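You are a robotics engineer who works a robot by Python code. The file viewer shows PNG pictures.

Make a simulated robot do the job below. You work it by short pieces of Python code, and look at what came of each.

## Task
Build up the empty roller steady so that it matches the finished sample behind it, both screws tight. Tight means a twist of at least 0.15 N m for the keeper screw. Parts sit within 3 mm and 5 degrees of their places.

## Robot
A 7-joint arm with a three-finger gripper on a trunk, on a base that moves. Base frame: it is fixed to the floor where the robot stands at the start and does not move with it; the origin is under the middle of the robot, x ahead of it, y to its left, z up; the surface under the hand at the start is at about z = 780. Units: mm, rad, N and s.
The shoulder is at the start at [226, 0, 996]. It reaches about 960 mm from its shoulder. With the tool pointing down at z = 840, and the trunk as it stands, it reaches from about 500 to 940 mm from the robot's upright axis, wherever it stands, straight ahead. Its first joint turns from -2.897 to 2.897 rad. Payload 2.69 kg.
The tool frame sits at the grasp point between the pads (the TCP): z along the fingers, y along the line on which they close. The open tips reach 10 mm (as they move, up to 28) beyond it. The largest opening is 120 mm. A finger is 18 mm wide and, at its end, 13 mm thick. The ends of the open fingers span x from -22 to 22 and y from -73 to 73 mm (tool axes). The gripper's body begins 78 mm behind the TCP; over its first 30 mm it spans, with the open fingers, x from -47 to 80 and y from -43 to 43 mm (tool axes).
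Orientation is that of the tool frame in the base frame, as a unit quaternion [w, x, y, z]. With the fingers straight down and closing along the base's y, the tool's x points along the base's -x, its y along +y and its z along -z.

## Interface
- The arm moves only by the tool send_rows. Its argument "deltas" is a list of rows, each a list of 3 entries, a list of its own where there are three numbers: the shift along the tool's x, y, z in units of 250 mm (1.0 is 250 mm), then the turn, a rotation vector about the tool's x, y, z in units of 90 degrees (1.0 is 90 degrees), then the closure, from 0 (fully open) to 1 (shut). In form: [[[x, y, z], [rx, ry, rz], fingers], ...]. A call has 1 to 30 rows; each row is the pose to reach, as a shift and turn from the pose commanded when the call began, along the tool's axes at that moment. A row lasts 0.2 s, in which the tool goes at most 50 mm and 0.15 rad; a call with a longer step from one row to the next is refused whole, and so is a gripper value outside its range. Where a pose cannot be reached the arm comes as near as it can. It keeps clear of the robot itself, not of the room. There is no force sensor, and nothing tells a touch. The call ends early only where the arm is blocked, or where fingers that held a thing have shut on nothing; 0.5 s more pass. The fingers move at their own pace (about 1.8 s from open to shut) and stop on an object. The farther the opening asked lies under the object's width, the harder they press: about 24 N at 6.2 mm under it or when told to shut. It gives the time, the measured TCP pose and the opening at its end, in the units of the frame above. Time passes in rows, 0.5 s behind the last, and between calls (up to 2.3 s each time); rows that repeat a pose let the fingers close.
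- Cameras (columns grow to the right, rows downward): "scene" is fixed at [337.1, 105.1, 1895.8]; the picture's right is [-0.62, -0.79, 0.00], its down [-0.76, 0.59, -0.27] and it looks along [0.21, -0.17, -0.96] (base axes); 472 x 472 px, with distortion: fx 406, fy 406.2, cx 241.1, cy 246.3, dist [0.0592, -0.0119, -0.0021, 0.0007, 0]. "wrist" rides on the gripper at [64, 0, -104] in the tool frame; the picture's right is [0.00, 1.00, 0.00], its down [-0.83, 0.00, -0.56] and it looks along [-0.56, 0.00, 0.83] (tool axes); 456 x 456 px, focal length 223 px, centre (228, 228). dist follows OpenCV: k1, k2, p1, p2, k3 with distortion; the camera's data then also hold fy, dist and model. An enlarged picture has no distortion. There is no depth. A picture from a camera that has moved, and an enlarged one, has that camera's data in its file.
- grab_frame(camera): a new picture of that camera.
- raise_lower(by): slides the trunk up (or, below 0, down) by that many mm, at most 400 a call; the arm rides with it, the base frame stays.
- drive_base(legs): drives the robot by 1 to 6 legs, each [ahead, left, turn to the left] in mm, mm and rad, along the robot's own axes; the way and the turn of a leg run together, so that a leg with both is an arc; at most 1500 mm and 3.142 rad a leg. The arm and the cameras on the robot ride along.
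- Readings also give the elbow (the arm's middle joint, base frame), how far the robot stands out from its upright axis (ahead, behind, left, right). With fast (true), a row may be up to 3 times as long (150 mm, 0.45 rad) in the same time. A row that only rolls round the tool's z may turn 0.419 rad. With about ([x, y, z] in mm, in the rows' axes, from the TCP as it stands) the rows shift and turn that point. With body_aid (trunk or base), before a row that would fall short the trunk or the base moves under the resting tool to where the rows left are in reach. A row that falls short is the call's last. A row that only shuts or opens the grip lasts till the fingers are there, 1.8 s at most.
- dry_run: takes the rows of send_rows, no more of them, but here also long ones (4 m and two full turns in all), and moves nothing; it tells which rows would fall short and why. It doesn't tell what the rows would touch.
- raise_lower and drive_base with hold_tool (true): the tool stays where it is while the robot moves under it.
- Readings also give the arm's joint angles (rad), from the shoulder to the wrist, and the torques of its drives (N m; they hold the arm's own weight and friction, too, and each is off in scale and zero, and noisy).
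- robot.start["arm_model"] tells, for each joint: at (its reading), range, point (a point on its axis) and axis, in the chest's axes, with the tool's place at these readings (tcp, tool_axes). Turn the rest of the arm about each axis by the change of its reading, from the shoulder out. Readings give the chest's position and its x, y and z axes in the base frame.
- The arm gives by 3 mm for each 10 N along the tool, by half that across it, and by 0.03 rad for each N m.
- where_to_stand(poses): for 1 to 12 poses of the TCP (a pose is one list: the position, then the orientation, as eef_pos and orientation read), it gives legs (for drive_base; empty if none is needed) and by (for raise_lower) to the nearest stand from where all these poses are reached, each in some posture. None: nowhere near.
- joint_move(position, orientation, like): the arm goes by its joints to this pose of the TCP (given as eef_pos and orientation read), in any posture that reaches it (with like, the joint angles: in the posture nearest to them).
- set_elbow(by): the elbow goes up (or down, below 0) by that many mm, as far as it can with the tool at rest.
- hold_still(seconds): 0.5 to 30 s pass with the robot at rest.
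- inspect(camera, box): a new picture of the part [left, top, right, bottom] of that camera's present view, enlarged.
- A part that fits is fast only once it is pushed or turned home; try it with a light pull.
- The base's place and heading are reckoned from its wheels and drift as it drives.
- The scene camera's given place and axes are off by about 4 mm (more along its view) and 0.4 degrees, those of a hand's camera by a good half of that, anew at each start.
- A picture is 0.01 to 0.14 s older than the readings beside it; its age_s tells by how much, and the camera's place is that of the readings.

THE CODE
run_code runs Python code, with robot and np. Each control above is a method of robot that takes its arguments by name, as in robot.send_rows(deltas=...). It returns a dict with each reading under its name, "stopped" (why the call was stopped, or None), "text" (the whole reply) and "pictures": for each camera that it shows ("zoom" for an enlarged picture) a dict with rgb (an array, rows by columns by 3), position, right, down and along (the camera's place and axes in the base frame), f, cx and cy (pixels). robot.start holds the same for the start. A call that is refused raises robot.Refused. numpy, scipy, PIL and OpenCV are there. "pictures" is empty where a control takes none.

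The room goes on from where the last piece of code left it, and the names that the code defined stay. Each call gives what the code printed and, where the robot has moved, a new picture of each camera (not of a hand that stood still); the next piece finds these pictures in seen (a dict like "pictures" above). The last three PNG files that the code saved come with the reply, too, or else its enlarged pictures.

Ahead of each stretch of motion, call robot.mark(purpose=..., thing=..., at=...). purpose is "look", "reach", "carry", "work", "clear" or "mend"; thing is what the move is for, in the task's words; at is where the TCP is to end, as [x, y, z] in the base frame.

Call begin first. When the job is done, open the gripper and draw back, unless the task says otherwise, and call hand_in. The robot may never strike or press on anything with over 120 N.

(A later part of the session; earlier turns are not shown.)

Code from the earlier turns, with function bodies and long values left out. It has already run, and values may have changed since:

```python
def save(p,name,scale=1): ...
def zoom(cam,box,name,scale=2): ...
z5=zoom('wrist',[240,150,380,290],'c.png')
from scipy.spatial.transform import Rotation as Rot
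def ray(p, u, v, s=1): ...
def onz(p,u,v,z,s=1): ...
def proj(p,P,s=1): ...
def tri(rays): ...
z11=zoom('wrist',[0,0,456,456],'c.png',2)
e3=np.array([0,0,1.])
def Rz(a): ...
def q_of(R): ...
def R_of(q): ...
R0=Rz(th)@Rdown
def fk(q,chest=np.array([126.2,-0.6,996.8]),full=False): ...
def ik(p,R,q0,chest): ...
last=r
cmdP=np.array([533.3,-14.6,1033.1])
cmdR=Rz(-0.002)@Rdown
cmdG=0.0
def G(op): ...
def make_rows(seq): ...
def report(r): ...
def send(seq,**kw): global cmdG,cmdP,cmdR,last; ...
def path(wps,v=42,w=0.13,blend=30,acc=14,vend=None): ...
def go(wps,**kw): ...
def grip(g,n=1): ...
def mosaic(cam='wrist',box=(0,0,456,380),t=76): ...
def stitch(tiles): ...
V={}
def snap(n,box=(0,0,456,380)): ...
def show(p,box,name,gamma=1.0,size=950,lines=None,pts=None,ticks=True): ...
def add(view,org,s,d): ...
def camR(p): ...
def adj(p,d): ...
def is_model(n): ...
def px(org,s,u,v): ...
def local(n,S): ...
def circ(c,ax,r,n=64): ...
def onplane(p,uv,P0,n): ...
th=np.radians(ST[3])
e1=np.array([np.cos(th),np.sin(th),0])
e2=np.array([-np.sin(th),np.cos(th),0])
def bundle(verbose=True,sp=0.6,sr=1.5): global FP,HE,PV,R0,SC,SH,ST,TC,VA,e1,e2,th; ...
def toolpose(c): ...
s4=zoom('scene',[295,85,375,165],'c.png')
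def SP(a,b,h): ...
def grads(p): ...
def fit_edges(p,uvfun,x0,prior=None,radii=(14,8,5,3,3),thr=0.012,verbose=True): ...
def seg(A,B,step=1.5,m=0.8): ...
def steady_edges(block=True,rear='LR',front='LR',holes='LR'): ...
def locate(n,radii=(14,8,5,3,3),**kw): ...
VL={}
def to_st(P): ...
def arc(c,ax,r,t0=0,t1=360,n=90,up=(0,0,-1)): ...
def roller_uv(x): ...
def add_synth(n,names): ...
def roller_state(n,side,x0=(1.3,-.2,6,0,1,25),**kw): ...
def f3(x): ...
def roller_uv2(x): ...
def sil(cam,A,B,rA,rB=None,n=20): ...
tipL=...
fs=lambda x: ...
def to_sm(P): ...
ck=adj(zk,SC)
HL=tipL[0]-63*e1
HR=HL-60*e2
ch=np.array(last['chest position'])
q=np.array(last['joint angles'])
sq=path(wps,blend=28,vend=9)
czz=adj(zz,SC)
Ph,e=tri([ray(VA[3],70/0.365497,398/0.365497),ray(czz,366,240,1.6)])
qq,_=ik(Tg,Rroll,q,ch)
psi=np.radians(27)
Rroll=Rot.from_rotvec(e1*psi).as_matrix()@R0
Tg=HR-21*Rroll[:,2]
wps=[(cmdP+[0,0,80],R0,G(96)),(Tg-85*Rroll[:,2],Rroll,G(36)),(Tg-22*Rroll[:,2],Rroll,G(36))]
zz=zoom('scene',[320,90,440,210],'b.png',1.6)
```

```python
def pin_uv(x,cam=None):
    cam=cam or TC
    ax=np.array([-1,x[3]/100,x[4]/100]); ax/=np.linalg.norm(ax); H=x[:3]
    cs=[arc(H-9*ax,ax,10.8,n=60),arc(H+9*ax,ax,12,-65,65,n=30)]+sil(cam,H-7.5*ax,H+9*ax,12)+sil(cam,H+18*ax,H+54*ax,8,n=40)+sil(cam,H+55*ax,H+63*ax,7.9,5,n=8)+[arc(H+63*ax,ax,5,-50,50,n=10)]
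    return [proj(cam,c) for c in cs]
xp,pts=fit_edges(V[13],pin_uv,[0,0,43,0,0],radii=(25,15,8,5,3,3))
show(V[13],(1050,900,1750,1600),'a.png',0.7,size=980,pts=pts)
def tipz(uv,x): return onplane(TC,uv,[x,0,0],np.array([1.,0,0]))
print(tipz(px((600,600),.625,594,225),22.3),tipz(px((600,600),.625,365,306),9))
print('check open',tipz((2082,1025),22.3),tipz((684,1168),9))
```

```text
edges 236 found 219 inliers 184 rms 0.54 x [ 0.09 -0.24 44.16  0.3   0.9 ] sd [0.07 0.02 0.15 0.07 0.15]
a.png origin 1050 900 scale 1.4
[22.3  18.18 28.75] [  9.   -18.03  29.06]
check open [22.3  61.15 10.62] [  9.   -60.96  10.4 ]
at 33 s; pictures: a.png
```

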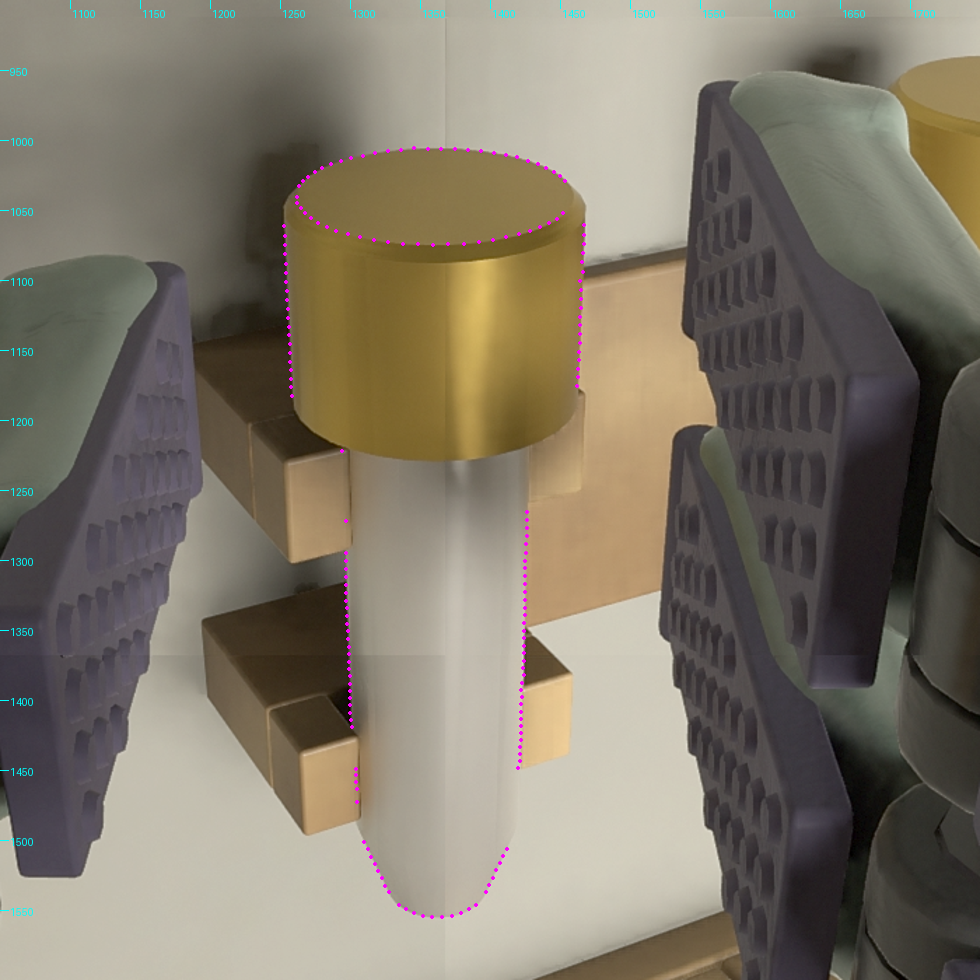

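```python
PD=[10.8,9.,8.,63.,5.]
def pin_uv(x,cam=None,D=None):
    cam=cam or TC; D=PD if D is None else D
    ax=np.array([-1,x[3]/100,x[4]/100]); ax/=np.linalg.norm(ax); H=x[:3]
    cs=[arc(H-9*ax,ax,D[0],n=60),arc(H+D[1]*ax,ax,12,-65,65,n=30)]+sil(cam,H-7.5*ax,H+9*ax,12)+sil(cam,H+18*ax,H+54*ax,D[2],n=40)+sil(cam,H+55*ax,H+D[3]*ax,7.9,D[4],n=8)+[arc(H+D[3]*ax,ax,D[4],-50,50,n=10)]
    return [proj(cam,c) for c in cs]
xx,pts=fit_edges(V[13],lambda x:pin_uv(x[:5],D=x[5:]),np.r_[xp,PD],radii=(12,8,5,3,3),prior=lambda x:np.r_[x[4]/0.1,(x[7]-8)/0.02])
xp=xx[:5]; PD=list(xx[5:])
d=cmdR@np.array([xp[0]-0.3,xp[1]+0.1,xp[2]-21.8]); print(d)
r=go([(cmdP+d,cmdR,G(32))],v=10,acc=8,vend=4)
r=grip(G(14))
snap(14); xp2,pts=fit_edges(V[14],pin_uv,[0.3,0,22,0,0],radii=(25,15,8,5,3,3))
show(V[14],(950,850,1850,1750),'a.png',0.7,size=900,pts=pts)
```

```text
edges 236 found 229 inliers 210 rms 0.39 x [-0.   -0.23 44.32  0.25  0.02 11.    8.55  8.04 62.81  4.83] sd [0.09 0.02 0.25 0.07 0.1  0.04 0.06 0.03 0.22 0.16]
[  1.99   9.91 -20.12]
t 34.3 stop None pos [545.2, -508.3, 824.1] err [-0.08  0.72 -1.29] rot err mrad [ 0.82  1.27 -0.08] open 32.6
  q [1.813, 1.412, -1.342, 1.775, -1.208, 1.754, -2.941] tau [-0.29, 17.61, 10.34, 1.63, 0.87, -0.22, -0.18]
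t 35.1 stop None pos [545.1, -507.3, 823.6] err [-0.18  1.72 -1.79] rot err mrad [ 2.35 -3.7   2.9 ] open 24.2
  q [1.813, 1.41, -1.342, 1.777, -1.204, 1.754, -2.941] tau [0.66, 17.78, 9.85, 0.18, -0.12, -0.06, -0.17]
edges 236 found 235 inliers 225 rms 0.44 x [ 0.25 -0.18 21.35 -0.48 -0.14] sd [0.05 0.02 0.09 0.05 0.1 ]
a.png origin 950 850 scale 1.0
at 35 s; pictures: scene, wrist, a.png
```

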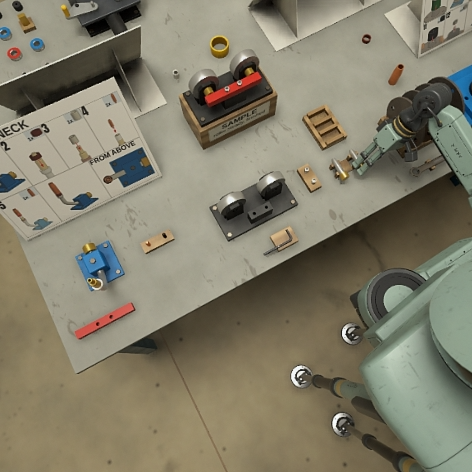

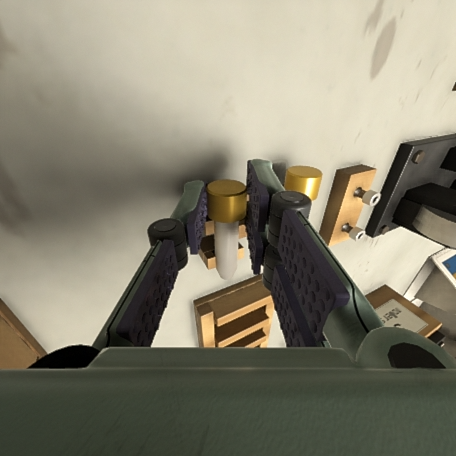

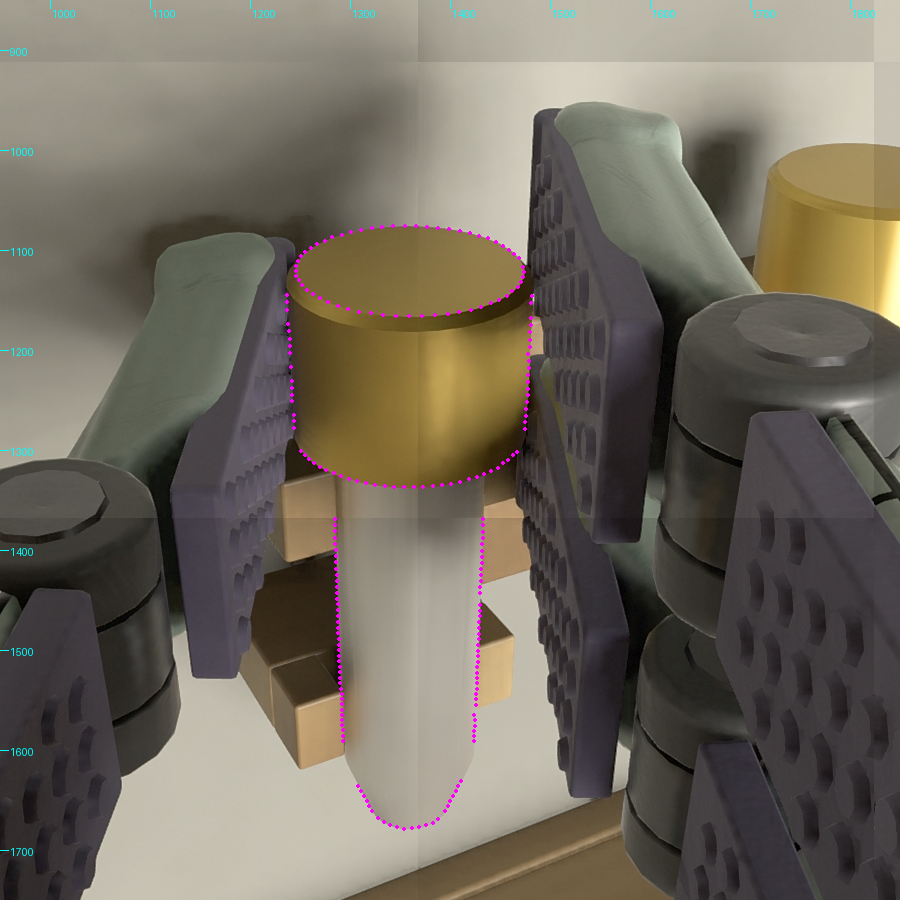

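```python
def tcp_for(H,R,xl): return np.array(H)-R@np.array(xl)
Hpre=SP(SH['c1']-6-PD[3],SH['cb'],SH['hh'])
Tp=tcp_for(Hpre,R0,xp2[:3])
robot.mark(purpose='carry',thing='pin',at=(Tp+45*e1).tolist())
r=go([(cmdP+[0,0,55],cmdR,cmdG),(Tp-16*e1-10*e2+[0,0,16],R0,cmdG),(Tp,R0,cmdG)],v=38,blend=[27,12],acc=10,vend=7)
def pin_state(n,side,x0,**kw):
    P,R,_=locate(n,rear='',**kw); x,pts=fit_edges(V[n],pin_uv,x0,radii=(25,15,8,5,3,3))
    H=to_st(P+R@x[:3]); ax=Rz(th).T@R@[-1,x[3]/100,x[4]/100]
    print('head',H,'axis',ax*100,'tip',H+PD[3]*ax,'want',SH['c1'],side*SH['cb'],SH['hh']); return H,ax,x,pts
snap(15); H,ax,xp3,pts=pin_state(15,1,xp2)
show(V[15],(300,700,2100,2100),'a.png',0.6,size=1000,pts=pts)
```

```text
t 39.0 stop None pos [591.7, -107.2, 869.2] err [0.55 0.98 0.86] rot err mrad [ 1.99 -0.17  0.15] open 24.2
  q [0.913, 1.868, -1.395, 2.218, -1.229, 1.525, -1.651] tau [-1.02, 14.21, 9.17, -2.37, 0.12, -0.12, -0.23]
edges 456 found 348 inliers 326 rms 0.46 x [-0.64 -2.09  1.32 -1.13 -0.4  -2.09] sd [0.11 0.11 0.08 0.66 0.57 0.25]
tool seen [ 591.6  -108.15  868.81] minus cmd [0.45 0.03 0.47] rot vs cmd mrad [ 2.22 -3.08 -0.59]
edges 236 found 235 inliers 226 rms 0.47 x [ 0.33 -0.17 21.15 -0.33  0.14] sd [0.05 0.02 0.09 0.05 0.1 ]
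head [-38.22  62.31  52.72] axis [100.    -0.39   0.12] tip [24.58 62.07 52.8 ] want 30.16772492484856 62.148897167339655 52.06135505019435
a.png origin 300 700 scale 0.5555555555555556
at 39 s; pictures: scene, wrist, a.png
```

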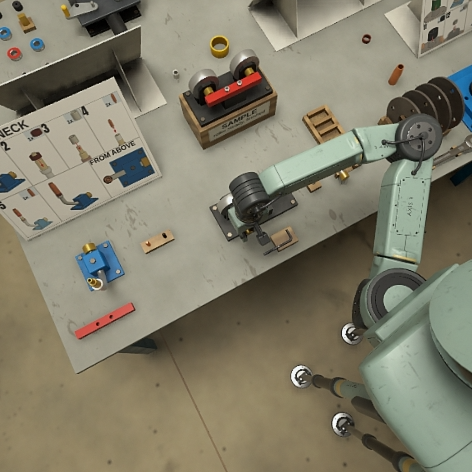

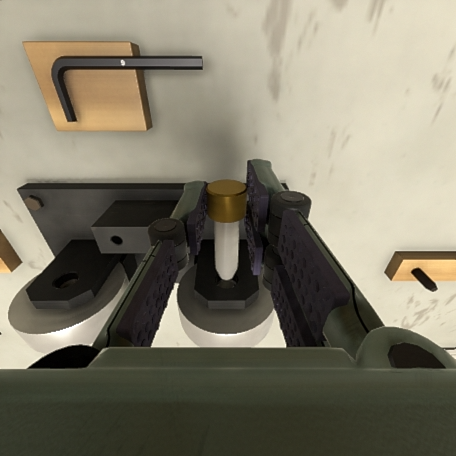

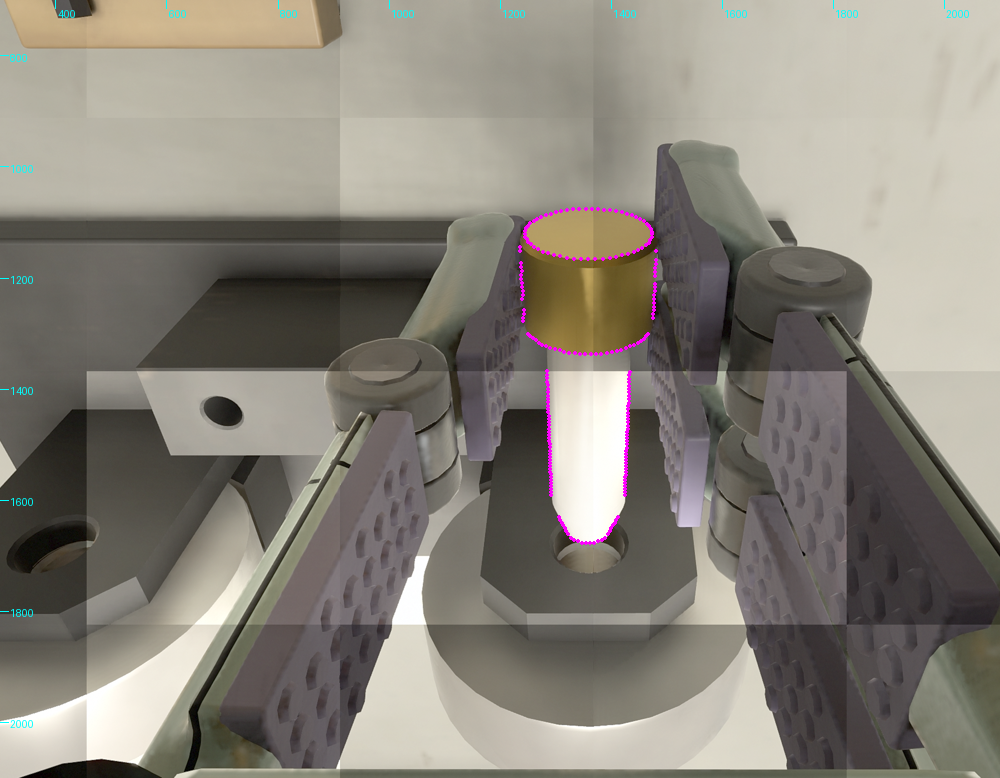

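```python
d=(SH['cb']-H[1])*e2+(SH['hh']-H[2]-0.1)*e3
Tend=cmdP+d+(4.5-H[0])*e1
robot.mark(purpose='work',thing='pin',at=Tend.tolist())
r=go([(cmdP+d+6*e1,R0,cmdG),(Tend,R0,cmdG)],v=6,acc=4,blend=2)
snap(16); H,ax,xp3,pts=pin_state(16,1,xp3)
show(V[16],(300,700,2100,2100),'a.png',0.6,size=1000,pts=pts)
zz=zoom('scene',[200,170,280,250],'b.png',1.8)
```

```text
t 40.9 stop None pos [632.7, -114.4, 866.9] err [-0.55  1.11 -0.68] rot err mrad [4.32 3.65 0.15] open 24.2
  q [0.881, 1.852, -1.431, 2.093, -1.255, 1.546, -1.749] tau [-0.07, 16.02, 10.11, -2.39, -0.42, -0.22, -0.12]
edges 456 found 294 inliers 262 rms 0.55 x [ 0.68 -0.68 -0.38  0.28  0.3   0.17] sd [0.08 0.11 0.07 0.75 0.53 0.2 ]
tool seen [ 633.02 -115.48  868.27] minus cmd [-0.23  0.03  0.69] rot vs cmd mrad [3.55 2.19 0.77]
edges 236 found 163 inliers 150 rms 0.43 x [ 0.36 -0.16 21.14 -0.26  0.79] sd [0.06 0.02 0.12 0.1  0.19]
head [ 3.69 62.06 52.2 ] axis [100.    -0.18  -1.06] tip [66.49 61.94 51.53] want 30.16772492484856 62.148897167339655 52.06135505019435
a.png origin 300 700 scale 0.5555555555555556
at 41 s; pictures: scene, wrist, a.png, b.png
```

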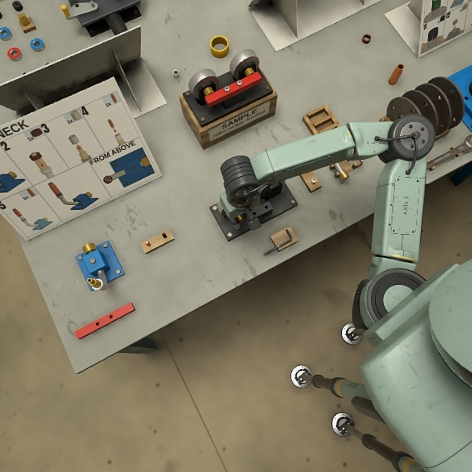

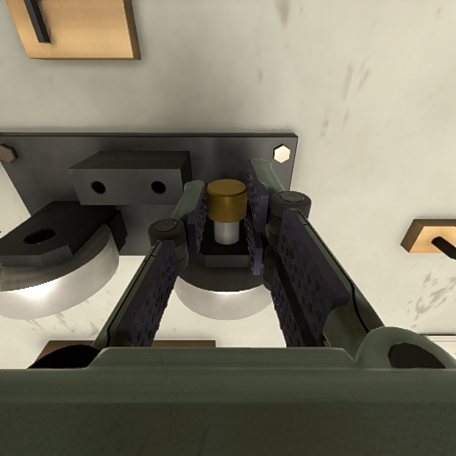

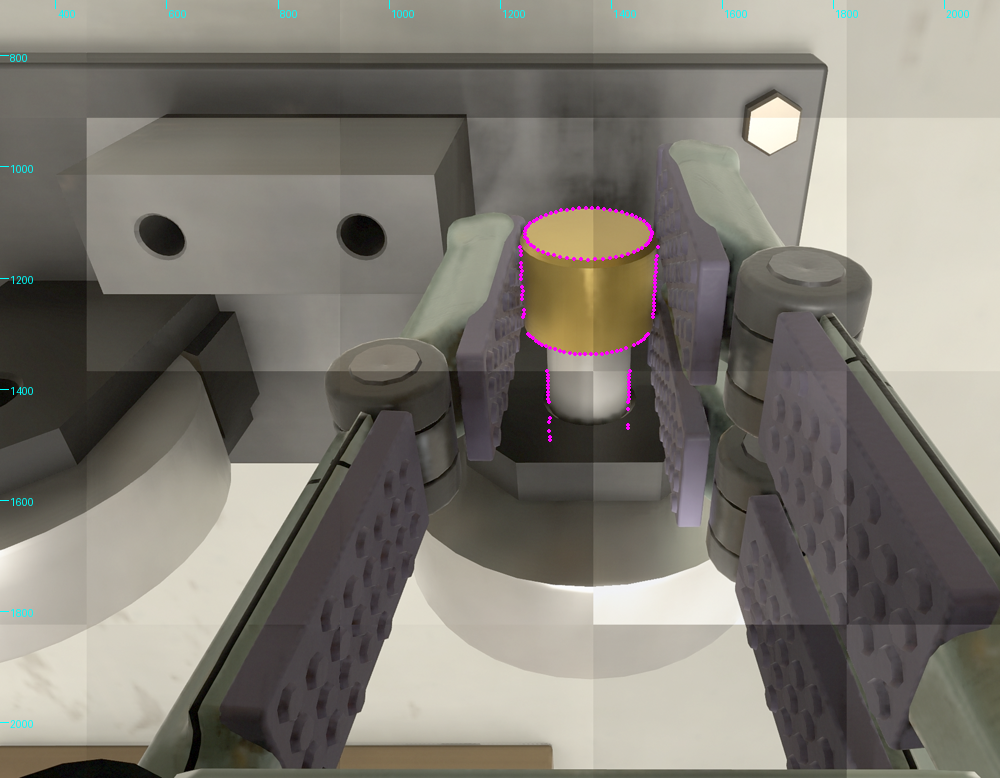

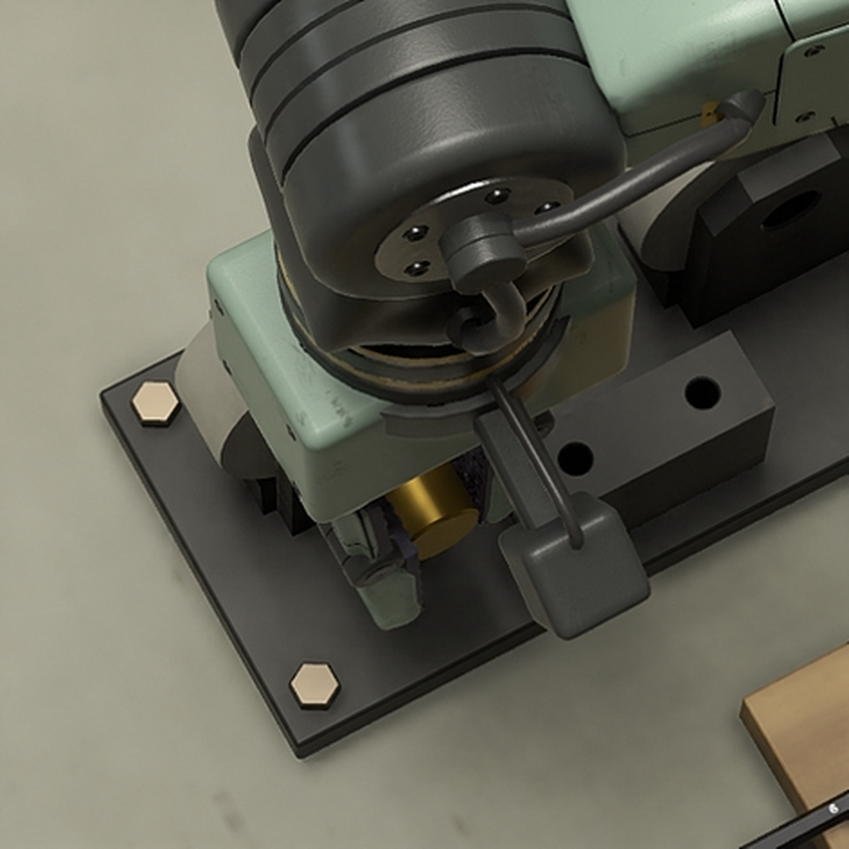

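```python
r=grip(G(32))
a_now=to_st(cmdP)[0]; P=cmdP.copy()
Tend=P+(-9.5-a_now)*e1-20*e2
robot.mark(purpose='work',thing='pin',at=Tend.tolist())
sq=path([(P+(-38-a_now)*e1,R0,cmdG),(P+(-38-a_now)*e1-20*e2,R0,cmdG),(Tend,R0,cmdG)],v=9,acc=6,vend=2,blend=7)
r=send(sq)
def head_uv(x,cam):
    H=x[:3]; ax=e1
    return [proj(cam,c) for c in [arc(H-9*ax,ax,PD[0],n=60,up=(0,0,1)),arc(H+PD[1]*ax,ax,12,-65,65,n=30,up=(0,0,1))]+sil(cam,H-7.5*ax,H+9*ax,12)]
snap(17); Pt,Rt,_=locate(17,rear='')
x,pts=fit_edges(V[17],lambda x:head_uv(SP(x[0],SH['cb']+x[1],SH['hh']-0.2),VL[17]),[21,0],radii=(25,15,8,5,3))
print('tcp',to_st(Pt),'shoulder gap',SH['c1']-x[0]-PD[1])
show(V[17],(700,700,2100,2100),'a.png',0.6,size=900,pts=pts)
```

```text
t 41.4 stop None pos [633.1, -114.6, 867.0] err [-0.15  0.91 -0.58] rot err mrad [ 4.32  3.65 -1.84] open 32.2
  q [0.881, 1.852, -1.433, 2.093, -1.255, 1.545, -1.749] tau [-0.43, 15.34, 9.49, -1.8, 0.05, -0.24, -0.18]
t 44.4 stop None pos [616.3, -132.7, 866.4] err [ 0.04  0.2  -1.18] rot err mrad [2.33 3.82 0.15] open 32.2
  q [0.951, 1.843, -1.407, 2.157, -1.25, 1.552, -1.751] tau [0.05, 14.07, 9.07, -2.24, -0.06, -0.24, -0.23]
edges 456 found 346 inliers 327 rms 0.51 x [ 0.09 -0.67  0.56 -1.69 -0.04 -0.01] sd [0.09 0.08 0.05 0.48 0.51 0.19]
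tool seen [ 616.35 -132.98  868.22] minus cmd [ 0.09 -0.08  0.64] rot vs cmd mrad [2.47 0.09 0.31]
edges 130 found 74 inliers 70 rms 0.42 x [20.56 -0.07] sd [0.03 0.02]
tcp [-9.4  42.1  73.29] shoulder gap 1.0572292861283756
a.png origin 700 700 scale 0.6428571428571429
at 44 s; pictures: scene, wrist, a.png
```

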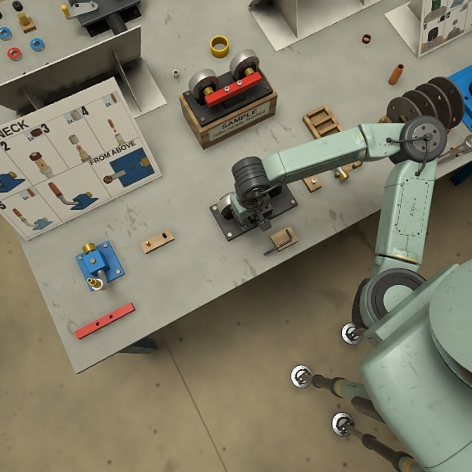

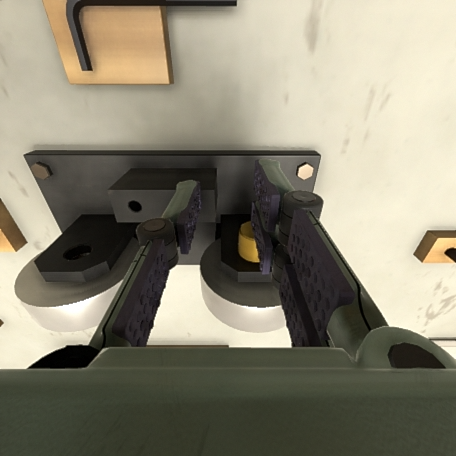

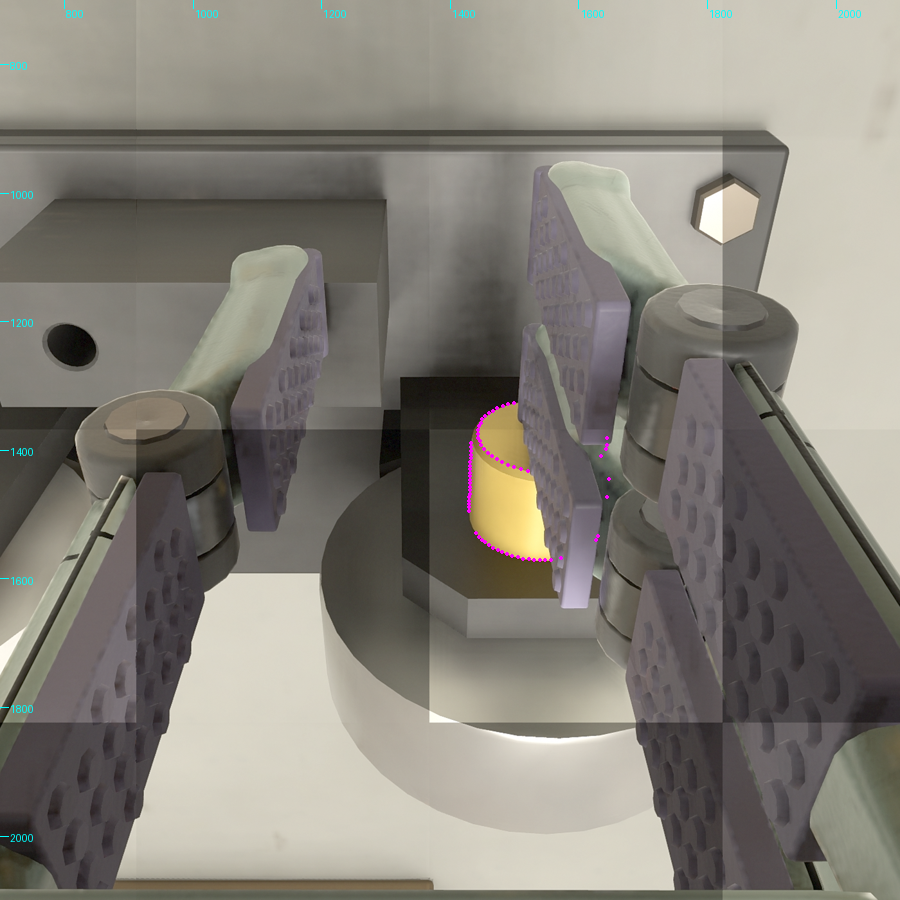

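```python
r=send([(cmdP+1.0*e1,R0,cmdG),(cmdP+2.0*e1,R0,cmdG)])
snap(18); Pt,Rt,_=locate(18,rear='')
x,pts=fit_edges(V[18],lambda x:head_uv(SP(x[0],SH['cb']+x[1],SH['hh']-0.2),VL[18]),[21,0],radii=(25,15,8,5,3))
print('tcp',to_st(Pt),'shoulder gap',SH['c1']-x[0]-PD[1])
if SH['c1']-x[0]-PD[1]<0.75:
    Tg=HL-21.6*Rroll[:,2]
    robot.mark(purpose='reach',thing='second pin',at=Tg.tolist())
    r=go([(cmdP-20*e1+25*e3,R0,cmdG),(Tg-70*Rroll[:,2],Rroll,G(36)),(Tg-22*Rroll[:,2],Rroll,G(36))],blend=22,vend=9)
    snap(19); xp,pts=fit_edges(V[19],pin_uv,[0,0,43.6,0,0],radii=(25,15,8,5,3,3))
    show(V[19],(950,850,1850,1750),'a.png',0.7,size=700,pts=pts)
```

```text
t 44.9 stop None pos [616.0, -132.9, 866.1] err [-2.23  0.34 -1.48] rot err mrad [4.32 3.65 0.15] open 32.2
  q [0.953, 1.843, -1.407, 2.155, -1.251, 1.552, -1.754] tau [0.06, 14.07, 9.22, -2.91, -0.31, -0.07, -0.19]
edges 456 found 351 inliers 308 rms 0.47 x [ 0.57 -1.26  0.32 -0.59  0.79  1.38] sd [0.09 0.09 0.06 0.55 0.57 0.21]
tool seen [ 617.02 -133.64  868.2 ] minus cmd [-1.21 -0.4   0.62] rot vs cmd mrad [2.77 0.04 1.01]
edges 130 found 79 inliers 67 rms 0.36 x [21.29 -0.2 ] sd [0.03 0.02]
tcp [-8.63 41.57 73.27] shoulder gap 0.3231229788186276
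t 48.1 stop None pos [551.7, -459.1, 844.7] err [-1.6   0.95 -1.35] rot err mrad [ 0.65 -0.67 -0.55] open 35.1
  q [1.785, 1.382, -1.276, 1.901, -1.194, 1.765, -2.779] tau [-0.2, 16.57, 9.68, 1.51, 0.75, -0.53, -0.14]
edges 236 found 231 inliers 214 rms 0.39 x [-1.54  0.03 45.11  0.11  0.26] sd [0.05 0.02 0.11 0.06 0.12]
a.png origin 950 850 scale 0.7777777777777778
at 48 s; pictures: scene, wrist, a.png
```

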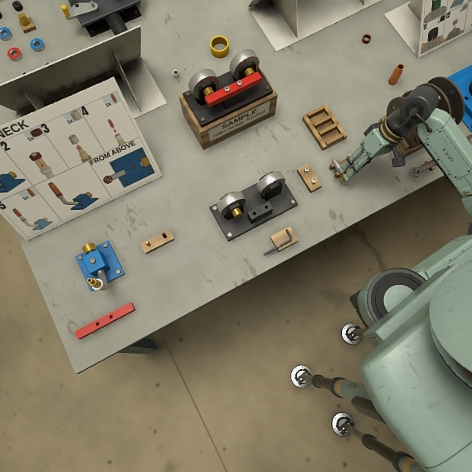

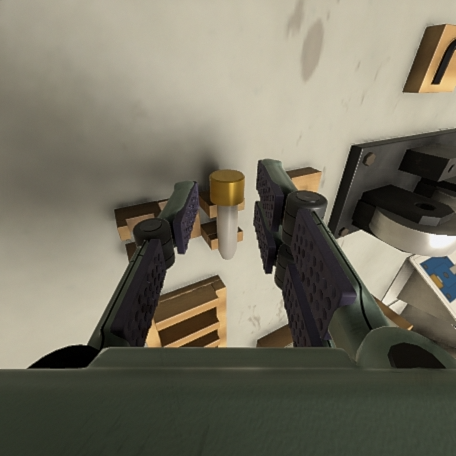

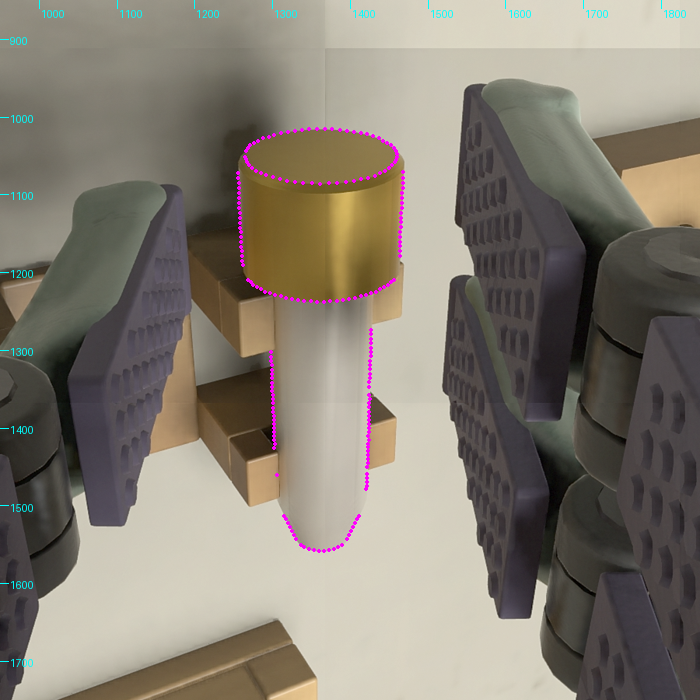

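```python
d=cmdR@np.array([xp[0]-0.3,xp[1]+0.1,xp[2]-21.8])
r=go([(cmdP+d,cmdR,G(32))],v=10,acc=8,vend=4)
r=grip(G(14))
snap(20,(152,152,304,304)); xp2,pts=fit_edges(V[20],pin_uv,[0.3,0,22,0,0],radii=(25,15,8,5,3,3))
if 22<r['opening']<26 and abs(xp2[2]-21.5)<1.5:
    Hpre=SP(SH['c1']-6-PD[3],-SH['cb'],SH['hh']-0.5); Tp=tcp_for(Hpre,R0,xp2[:3])
    robot.mark(purpose='carry',thing='second pin',at=(Tp+45*e1).tolist())
    r=go([(cmdP+[0,0,52],cmdR,cmdG),(Tp-16*e1-10*e2+[0,0,10],R0,cmdG),(Tp,R0,cmdG)],v=38,blend=[26,10],acc=10,vend=7)
    snap(21); H,ax,xp3,pts=pin_state(21,-1,xp2)
    show(V[21],(800,700,2736,2100),'a.png',0.6,size=1000,pts=pts)
```

```text
t 49.1 stop None pos [555.8, -449.0, 824.0] err [-1.11  0.81 -1.34] rot err mrad [ 0.65 -0.67 -0.55] open 31.9
  q [1.784, 1.351, -1.311, 1.927, -1.232, 1.735, -2.77] tau [-0.01, 16.32, 9.83, 1.81, 0.77, -0.56, -0.17]
t 49.9 stop None pos [555.7, -448.7, 824.2] err [-1.21  1.11 -1.14] rot err mrad [ 2.59 -0.83 -0.51] open 24.1
  q [1.784, 1.351, -1.311, 1.927, -1.23, 1.735, -2.77] tau [-0.18, 16.42, 9.64, 1.13, 0.52, -0.37, -0.2]
edges 236 found 230 inliers 211 rms 0.52 x [ 0.66 -0.14 21.65  0.43  0.24] sd [0.05 0.02 0.09 0.06 0.1 ]
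t 52.8 stop None pos [570.7, -230.6, 867.4] err [-0.02  0.23 -0.74] rot err mrad [2.16 1.82 2.31] open 24.1
  q [1.285, 1.752, -1.318, 2.314, -1.264, 1.628, -1.915] tau [-0.23, 13.96, 9.07, -1.76, -0.04, -0.26, -0.18]
edges 456 found 313 inliers 292 rms 0.42 x [-0.76 -0.15  0.85 -1.27 -0.42 -1.32] sd [0.11 0.11 0.07 0.61 0.57 0.25]
tool seen [ 570.57 -231.95  868.29] minus cmd [-0.14 -1.12  0.15] rot vs cmd mrad [ 1.77 -1.6   1.05]
edges 236 found 234 inliers 223 rms 0.41 x [ 0.72 -0.16 21.5   0.42  0.09] sd [0.05 0.02 0.09 0.05 0.1 ]
head [-38.63 -63.26  51.85] axis [100.     0.52   0.04] tip [ 24.18 -62.93  51.87] want 30.16772492484856 -62.148897167339655 52.06135505019435
a.png origin 800 700 scale 0.5165289256198347
at 53 s; pictures: scene, wrist, a.png
```

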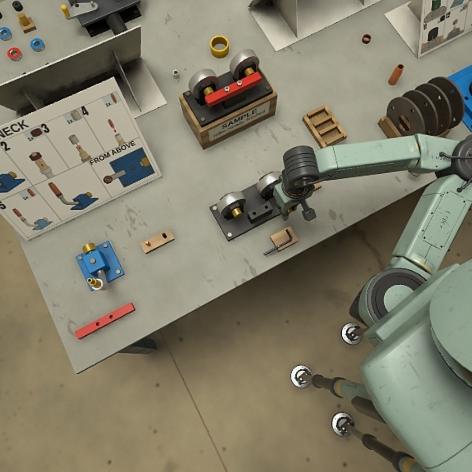

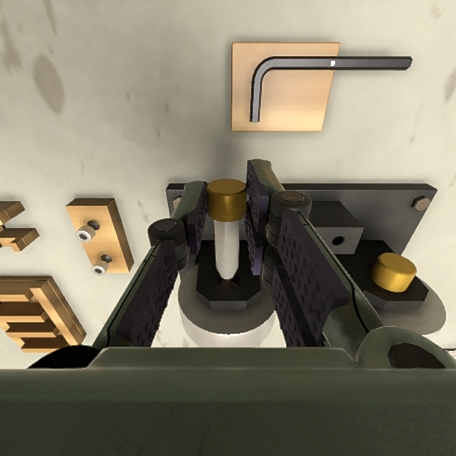

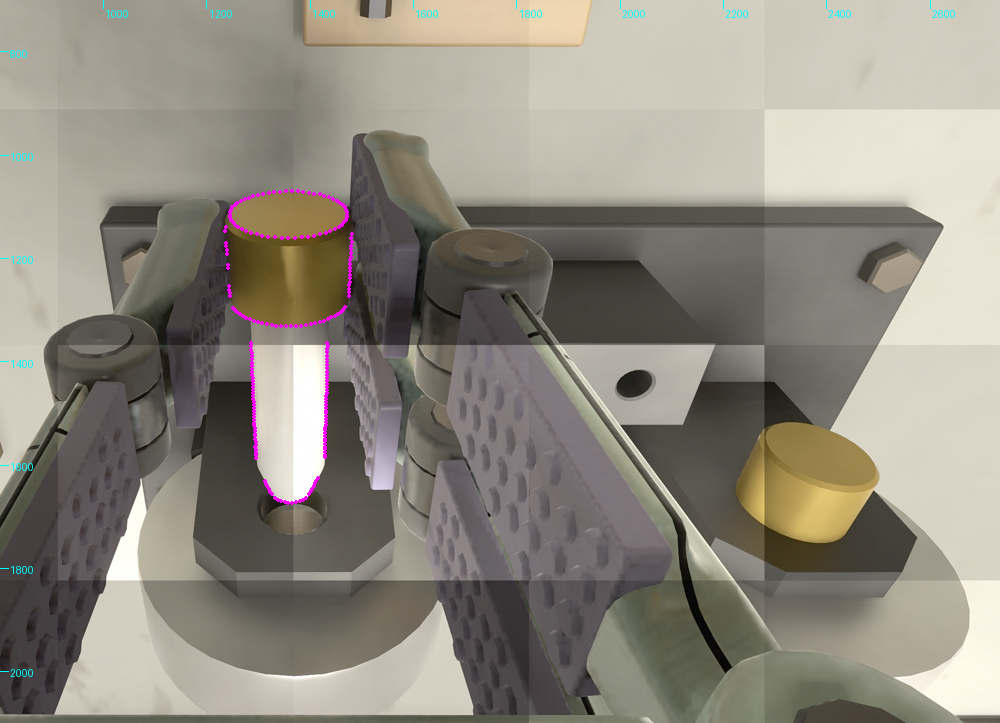

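```python
d=(-SH['cb']-H[1]-0.1)*e2+(SH['hh']-H[2]-0.1)*e3
Tend=cmdP+d+(5-H[0])*e1
robot.mark(purpose='work',thing='second pin',at=Tend.tolist())
r=go([(cmdP+d+6*e1,R0,cmdG),(Tend,R0,cmdG)],v=6,acc=4,blend=2)
snap(22); H,ax,xp3,pts=pin_state(22,-1,xp3)
if H[0]>2:
    r=grip(G(32))
    a_now=to_st(cmdP)[0]; P=cmdP.copy()
    Tend=P+(-7.5-a_now)*e1-20*e2
    robot.mark(purpose='work',thing='second pin',at=Tend.tolist())
    r=go([(P+(-36-a_now)*e1,R0,cmdG),(P+(-36-a_now)*e1-20*e2,R0,cmdG),(Tend,R0,cmdG)],v=9,acc=6,vend=2,blend=7)
    snap(23); Pt,Rt,_=locate(23,rear='')
    x,pts=fit_edges(V[23],lambda x:head_uv(SP(x[0],-SH['cb']+x[1],SH['hh']-0.2),VL[23]),[21,0],radii=(25,15,8,5,3))
    print('tcp',to_st(Pt),'shoulder gap',SH['c1']-x[0]-PD[1])
    show(V[23],(700,700,2100,2100),'a.png',0.6,size=700,pts=pts)
```

```text
t 54.8 stop None pos [612.6, -236.9, 867.4] err [-1.29  0.25 -0.86] rot err mrad [ 0.5   5.98 -1.84] open 24.1
  q [1.216, 1.752, -1.358, 2.178, -1.295, 1.641, -1.983] tau [-1.37, 15.09, 10.51, -2.37, -0.25, -0.75, -0.3]
edges 456 found 307 inliers 263 rms 0.55 x [-0.28 -0.41  0.58 -0.49 -1.29 -2.03] sd [0.11 0.09 0.07 0.64 0.7  0.2 ]
tool seen [ 613.3  -237.95  868.6 ] minus cmd [-0.59 -0.8   0.35] rot vs cmd mrad [-0.1   2.92 -1.18]
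edges 236 found 160 inliers 149 rms 0.44 x [ 0.78 -0.15 21.48  0.29  1.02] sd [0.05 0.02 0.11 0.1  0.16]
head [  4.36 -62.06  52.19] axis [100.     0.17  -1.31] tip [ 67.16 -61.95  51.37] want 30.16772492484856 -62.148897167339655 52.06135505019435
t 55.4 stop None pos [613.4, -237.1, 868.6] err [-0.49  0.05  0.34] rot err mrad [ 0.5   5.98 -1.84] open 32.0
  q [1.215, 1.754, -1.356, 2.176, -1.293, 1.641, -1.984] tau [0.01, 14.27, 9.21, -1.32, 0.02, -0.26, -0.19]
t 58.4 stop None pos [595.8, -254.5, 867.6] err [-1.78  0.16 -0.66] rot err mrad [0.34 3.99 0.15] open 32.0
  q [1.293, 1.752, -1.344, 2.225, -1.286, 1.639, -2.016] tau [-1.03, 14.37, 9.19, -2.8, -0.59, -0.69, -0.17]
edges 456 found 286 inliers 246 rms 0.47 x [-1.1  -1.1   0.7  -3.27  0.15 -2.87] sd [0.12 0.09 0.08 0.56 0.7  0.21]
tool seen [ 596.35 -255.78  868.33] minus cmd [-1.23 -1.12  0.08] rot vs cmd mrad [-0.35 -0.48  2.44]
edges 130 found 78 inliers 71 rms 0.48 x [21.3  -0.16] sd [0.03 0.02]
tcp [ -8.53 -82.31  73.4 ] shoulder gap 0.3183546947953104
a.png origin 700 700 scale 0.5
at 58 s; pictures: scene, wrist, a.png
```

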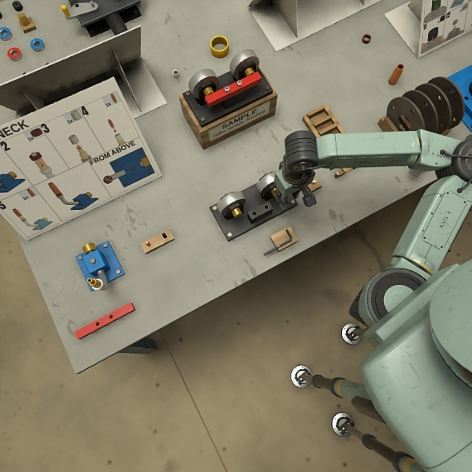

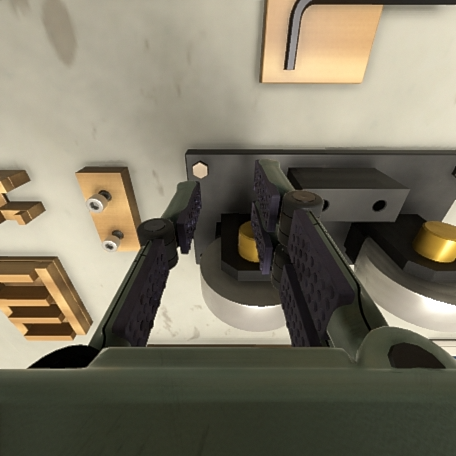

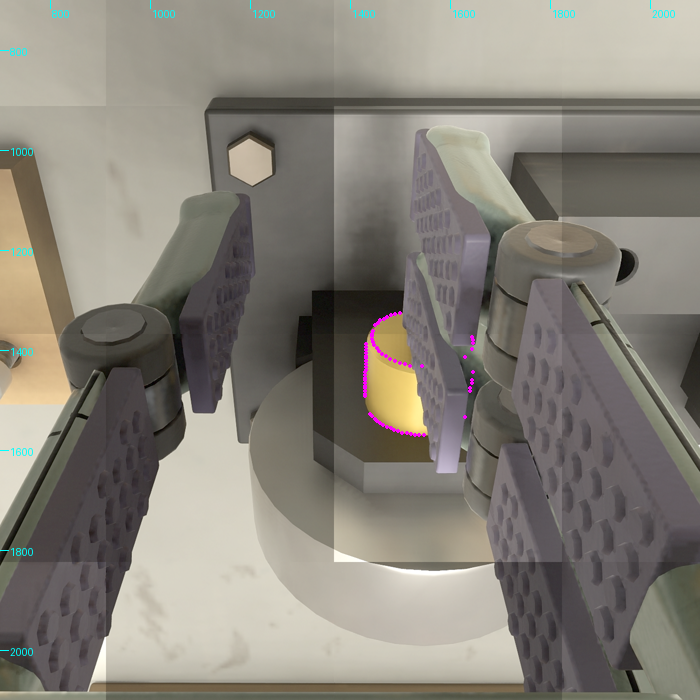

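```python
w0=adj(z5,HE); w0f=adj(z11,HE)
K1=tri([ray(w0,412,352,2),ray(ck,541,435,2)]);K2=tri([ray(w0,551,373,2),ray(ck,385,517,2)]); print(K1,K2)
print([onz(w0,*uv,798.5,2) for uv in((412,352),(551,373))],[onz(ck,*uv,798.5,2) for uv in((541,435),(385,517))])
show(VA[1],(2280,912,2736,1368),'a.png',1,size=912)
KC=(onz(ck,541,435,798.5,2)+onz(ck,385,517,798.5,2))/2
top=tri([ray(w0f,600,610,2),ray(ck,289,6,2)]); print(top,Rz(th).T@(top[0]-KC))
col=tri([ray(w0,332,815,2),ray(ck,372,50,2)]); print(col,Rz(th).T@(col[0]-KC))
Rk=Rz(-np.pi/2)@R0
Tk=KC.copy(); Tk[2]=780.5+3+28
wps=[(cmdP-22*e1+50*e3,R0,G(34)),(Tk-25*e1-60*e2+85*e3,Rz(0.12)@Rk,G(38)),(Tk+28*e3,Rk,G(38))]
sq=path(wps,blend=[25,40],vend=9); print(len(sq)); print(robot.dry_run(deltas=make_rows(sq))['text'])
print(to_st(KC)); print([to_st(s[0]).round() for s in sq])
```

```text
(array([643.73, 317.93, 784.9 ]), [0.5046982174954853, 0.5046982174954863]) (array([649.79, 356.14, 785.9 ]), [0.16900374072886226, 0.16900374072893243])
[array([636.98, 312.38, 798.5 ]), array([643.13, 349.85, 798.5 ])] [array([639.68, 315.75, 798.5 ]), array([646.12, 353.43, 798.5 ])]
a.png origin 2280 912 scale 2.0
(array([699.67, 277.89, 952.5 ]), [1.4911532541865762, 1.4911532541867727]) [ 65.47 -46.39 154.  ]
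(array([701.23, 279.18, 899.36]), [1.2312670673980783, 1.2312670673980468]) [ 66.8  -44.85 100.86]
19
every row is in reach
[-61.6  507.51   3.57]
[array([-13., -81.,  86.]), array([-24., -80., 110.]), array([-33., -52., 122.]), array([-37., -11., 120.]), array([-42.,  30., 119.]), array([-46.,  72., 117.]), array([-50., 113., 115.]), array([-55., 155., 114.]), array([-59., 196., 112.]), array([-64., 238., 110.]), array([-68., 279., 109.]), array([-73., 320., 107.]), array([-77., 362., 105.]), array([-82., 403., 103.]), array([-83., 442.,  96.]), array([-77., 470.,  80.]), array([-69., 489.,  62.]), array([-64., 501.,  50.]), array([-62., 508.,  45.])]
at 58 s; pictures: scene, wrist, a.png
```

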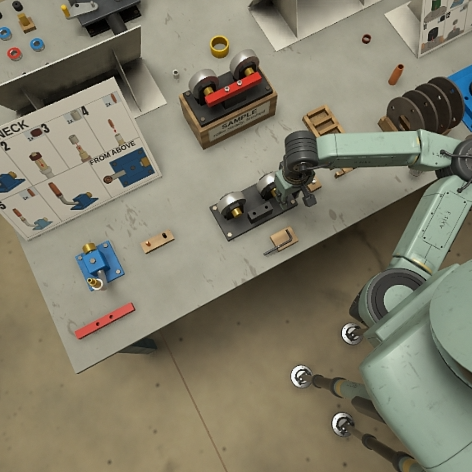

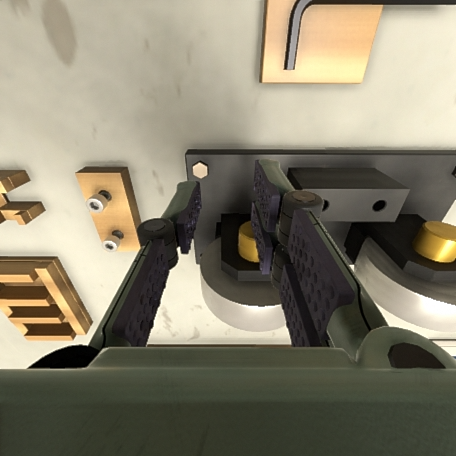

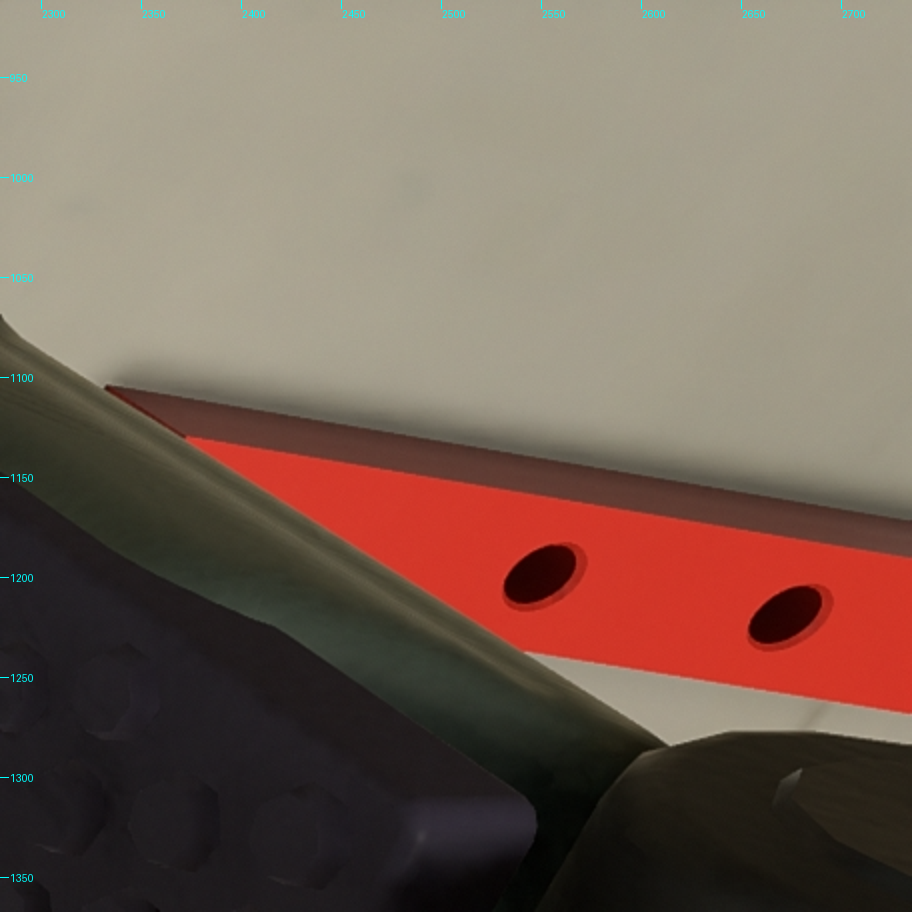

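```python
P4,R4=toolpose(VA[4]); c4=adj(s4,SC)
for uv in((492,328),(376,172),(440,462),(330,308)): print(R4.T@(onplane(c4,px((0,0),2,*uv),P4+43*R4[:,1],R4[:,1])-P4))
def boxl(P,R,lo,hi):
    c=lambda i,j,k:P+R@np.array([(lo[0],hi[0])[i],(lo[1],hi[1])[j],(lo[2],hi[2])[k]])
    return [[c(0,0,k),c(1,0,k),c(1,1,k),c(0,1,k),c(0,0,k)] for k in(0,1)]+[[c(i,j,0),c(i,j,1)] for i in(0,1) for j in(0,1)]
show(c4,(0,0,472,472),'a.png',size=944,lines=boxl(P4,R4,(-33,-43,-150),(33,43,-78))+[circ(P4+R4@[0,0,z],e3,38) for z in(-165,-185)])
show(ck,(0,0,472,472),'b.png',size=944,lines=[circ(col[0],e3,15),circ(top[0],e3,6)])
K1=tri([ray(VA[1],*px((2280,912),2,545,576)),ray(w0,412,352,2)]); print(K1)
print([onz(VA[1],*px((2280,912),2,*uv),798.5) for uv in((545,576),(790,617))])
```

```text
[  25.97   43.   -143.88]
[ -20.41   43.   -141.35]
[ 25.63  43.   -90.78]
[-21.08  43.   -89.23]
a.png origin 0 0 scale 2.0
b.png origin 0 0 scale 2.0
(array([636.44, 311.15, 802.52]), [1.3807747881658792, 1.3807747881660801])
[array([639.99, 315.77, 798.5 ]), array([646.43, 353.34, 798.5 ])]
at 58 s; pictures: a.png, b.png
```

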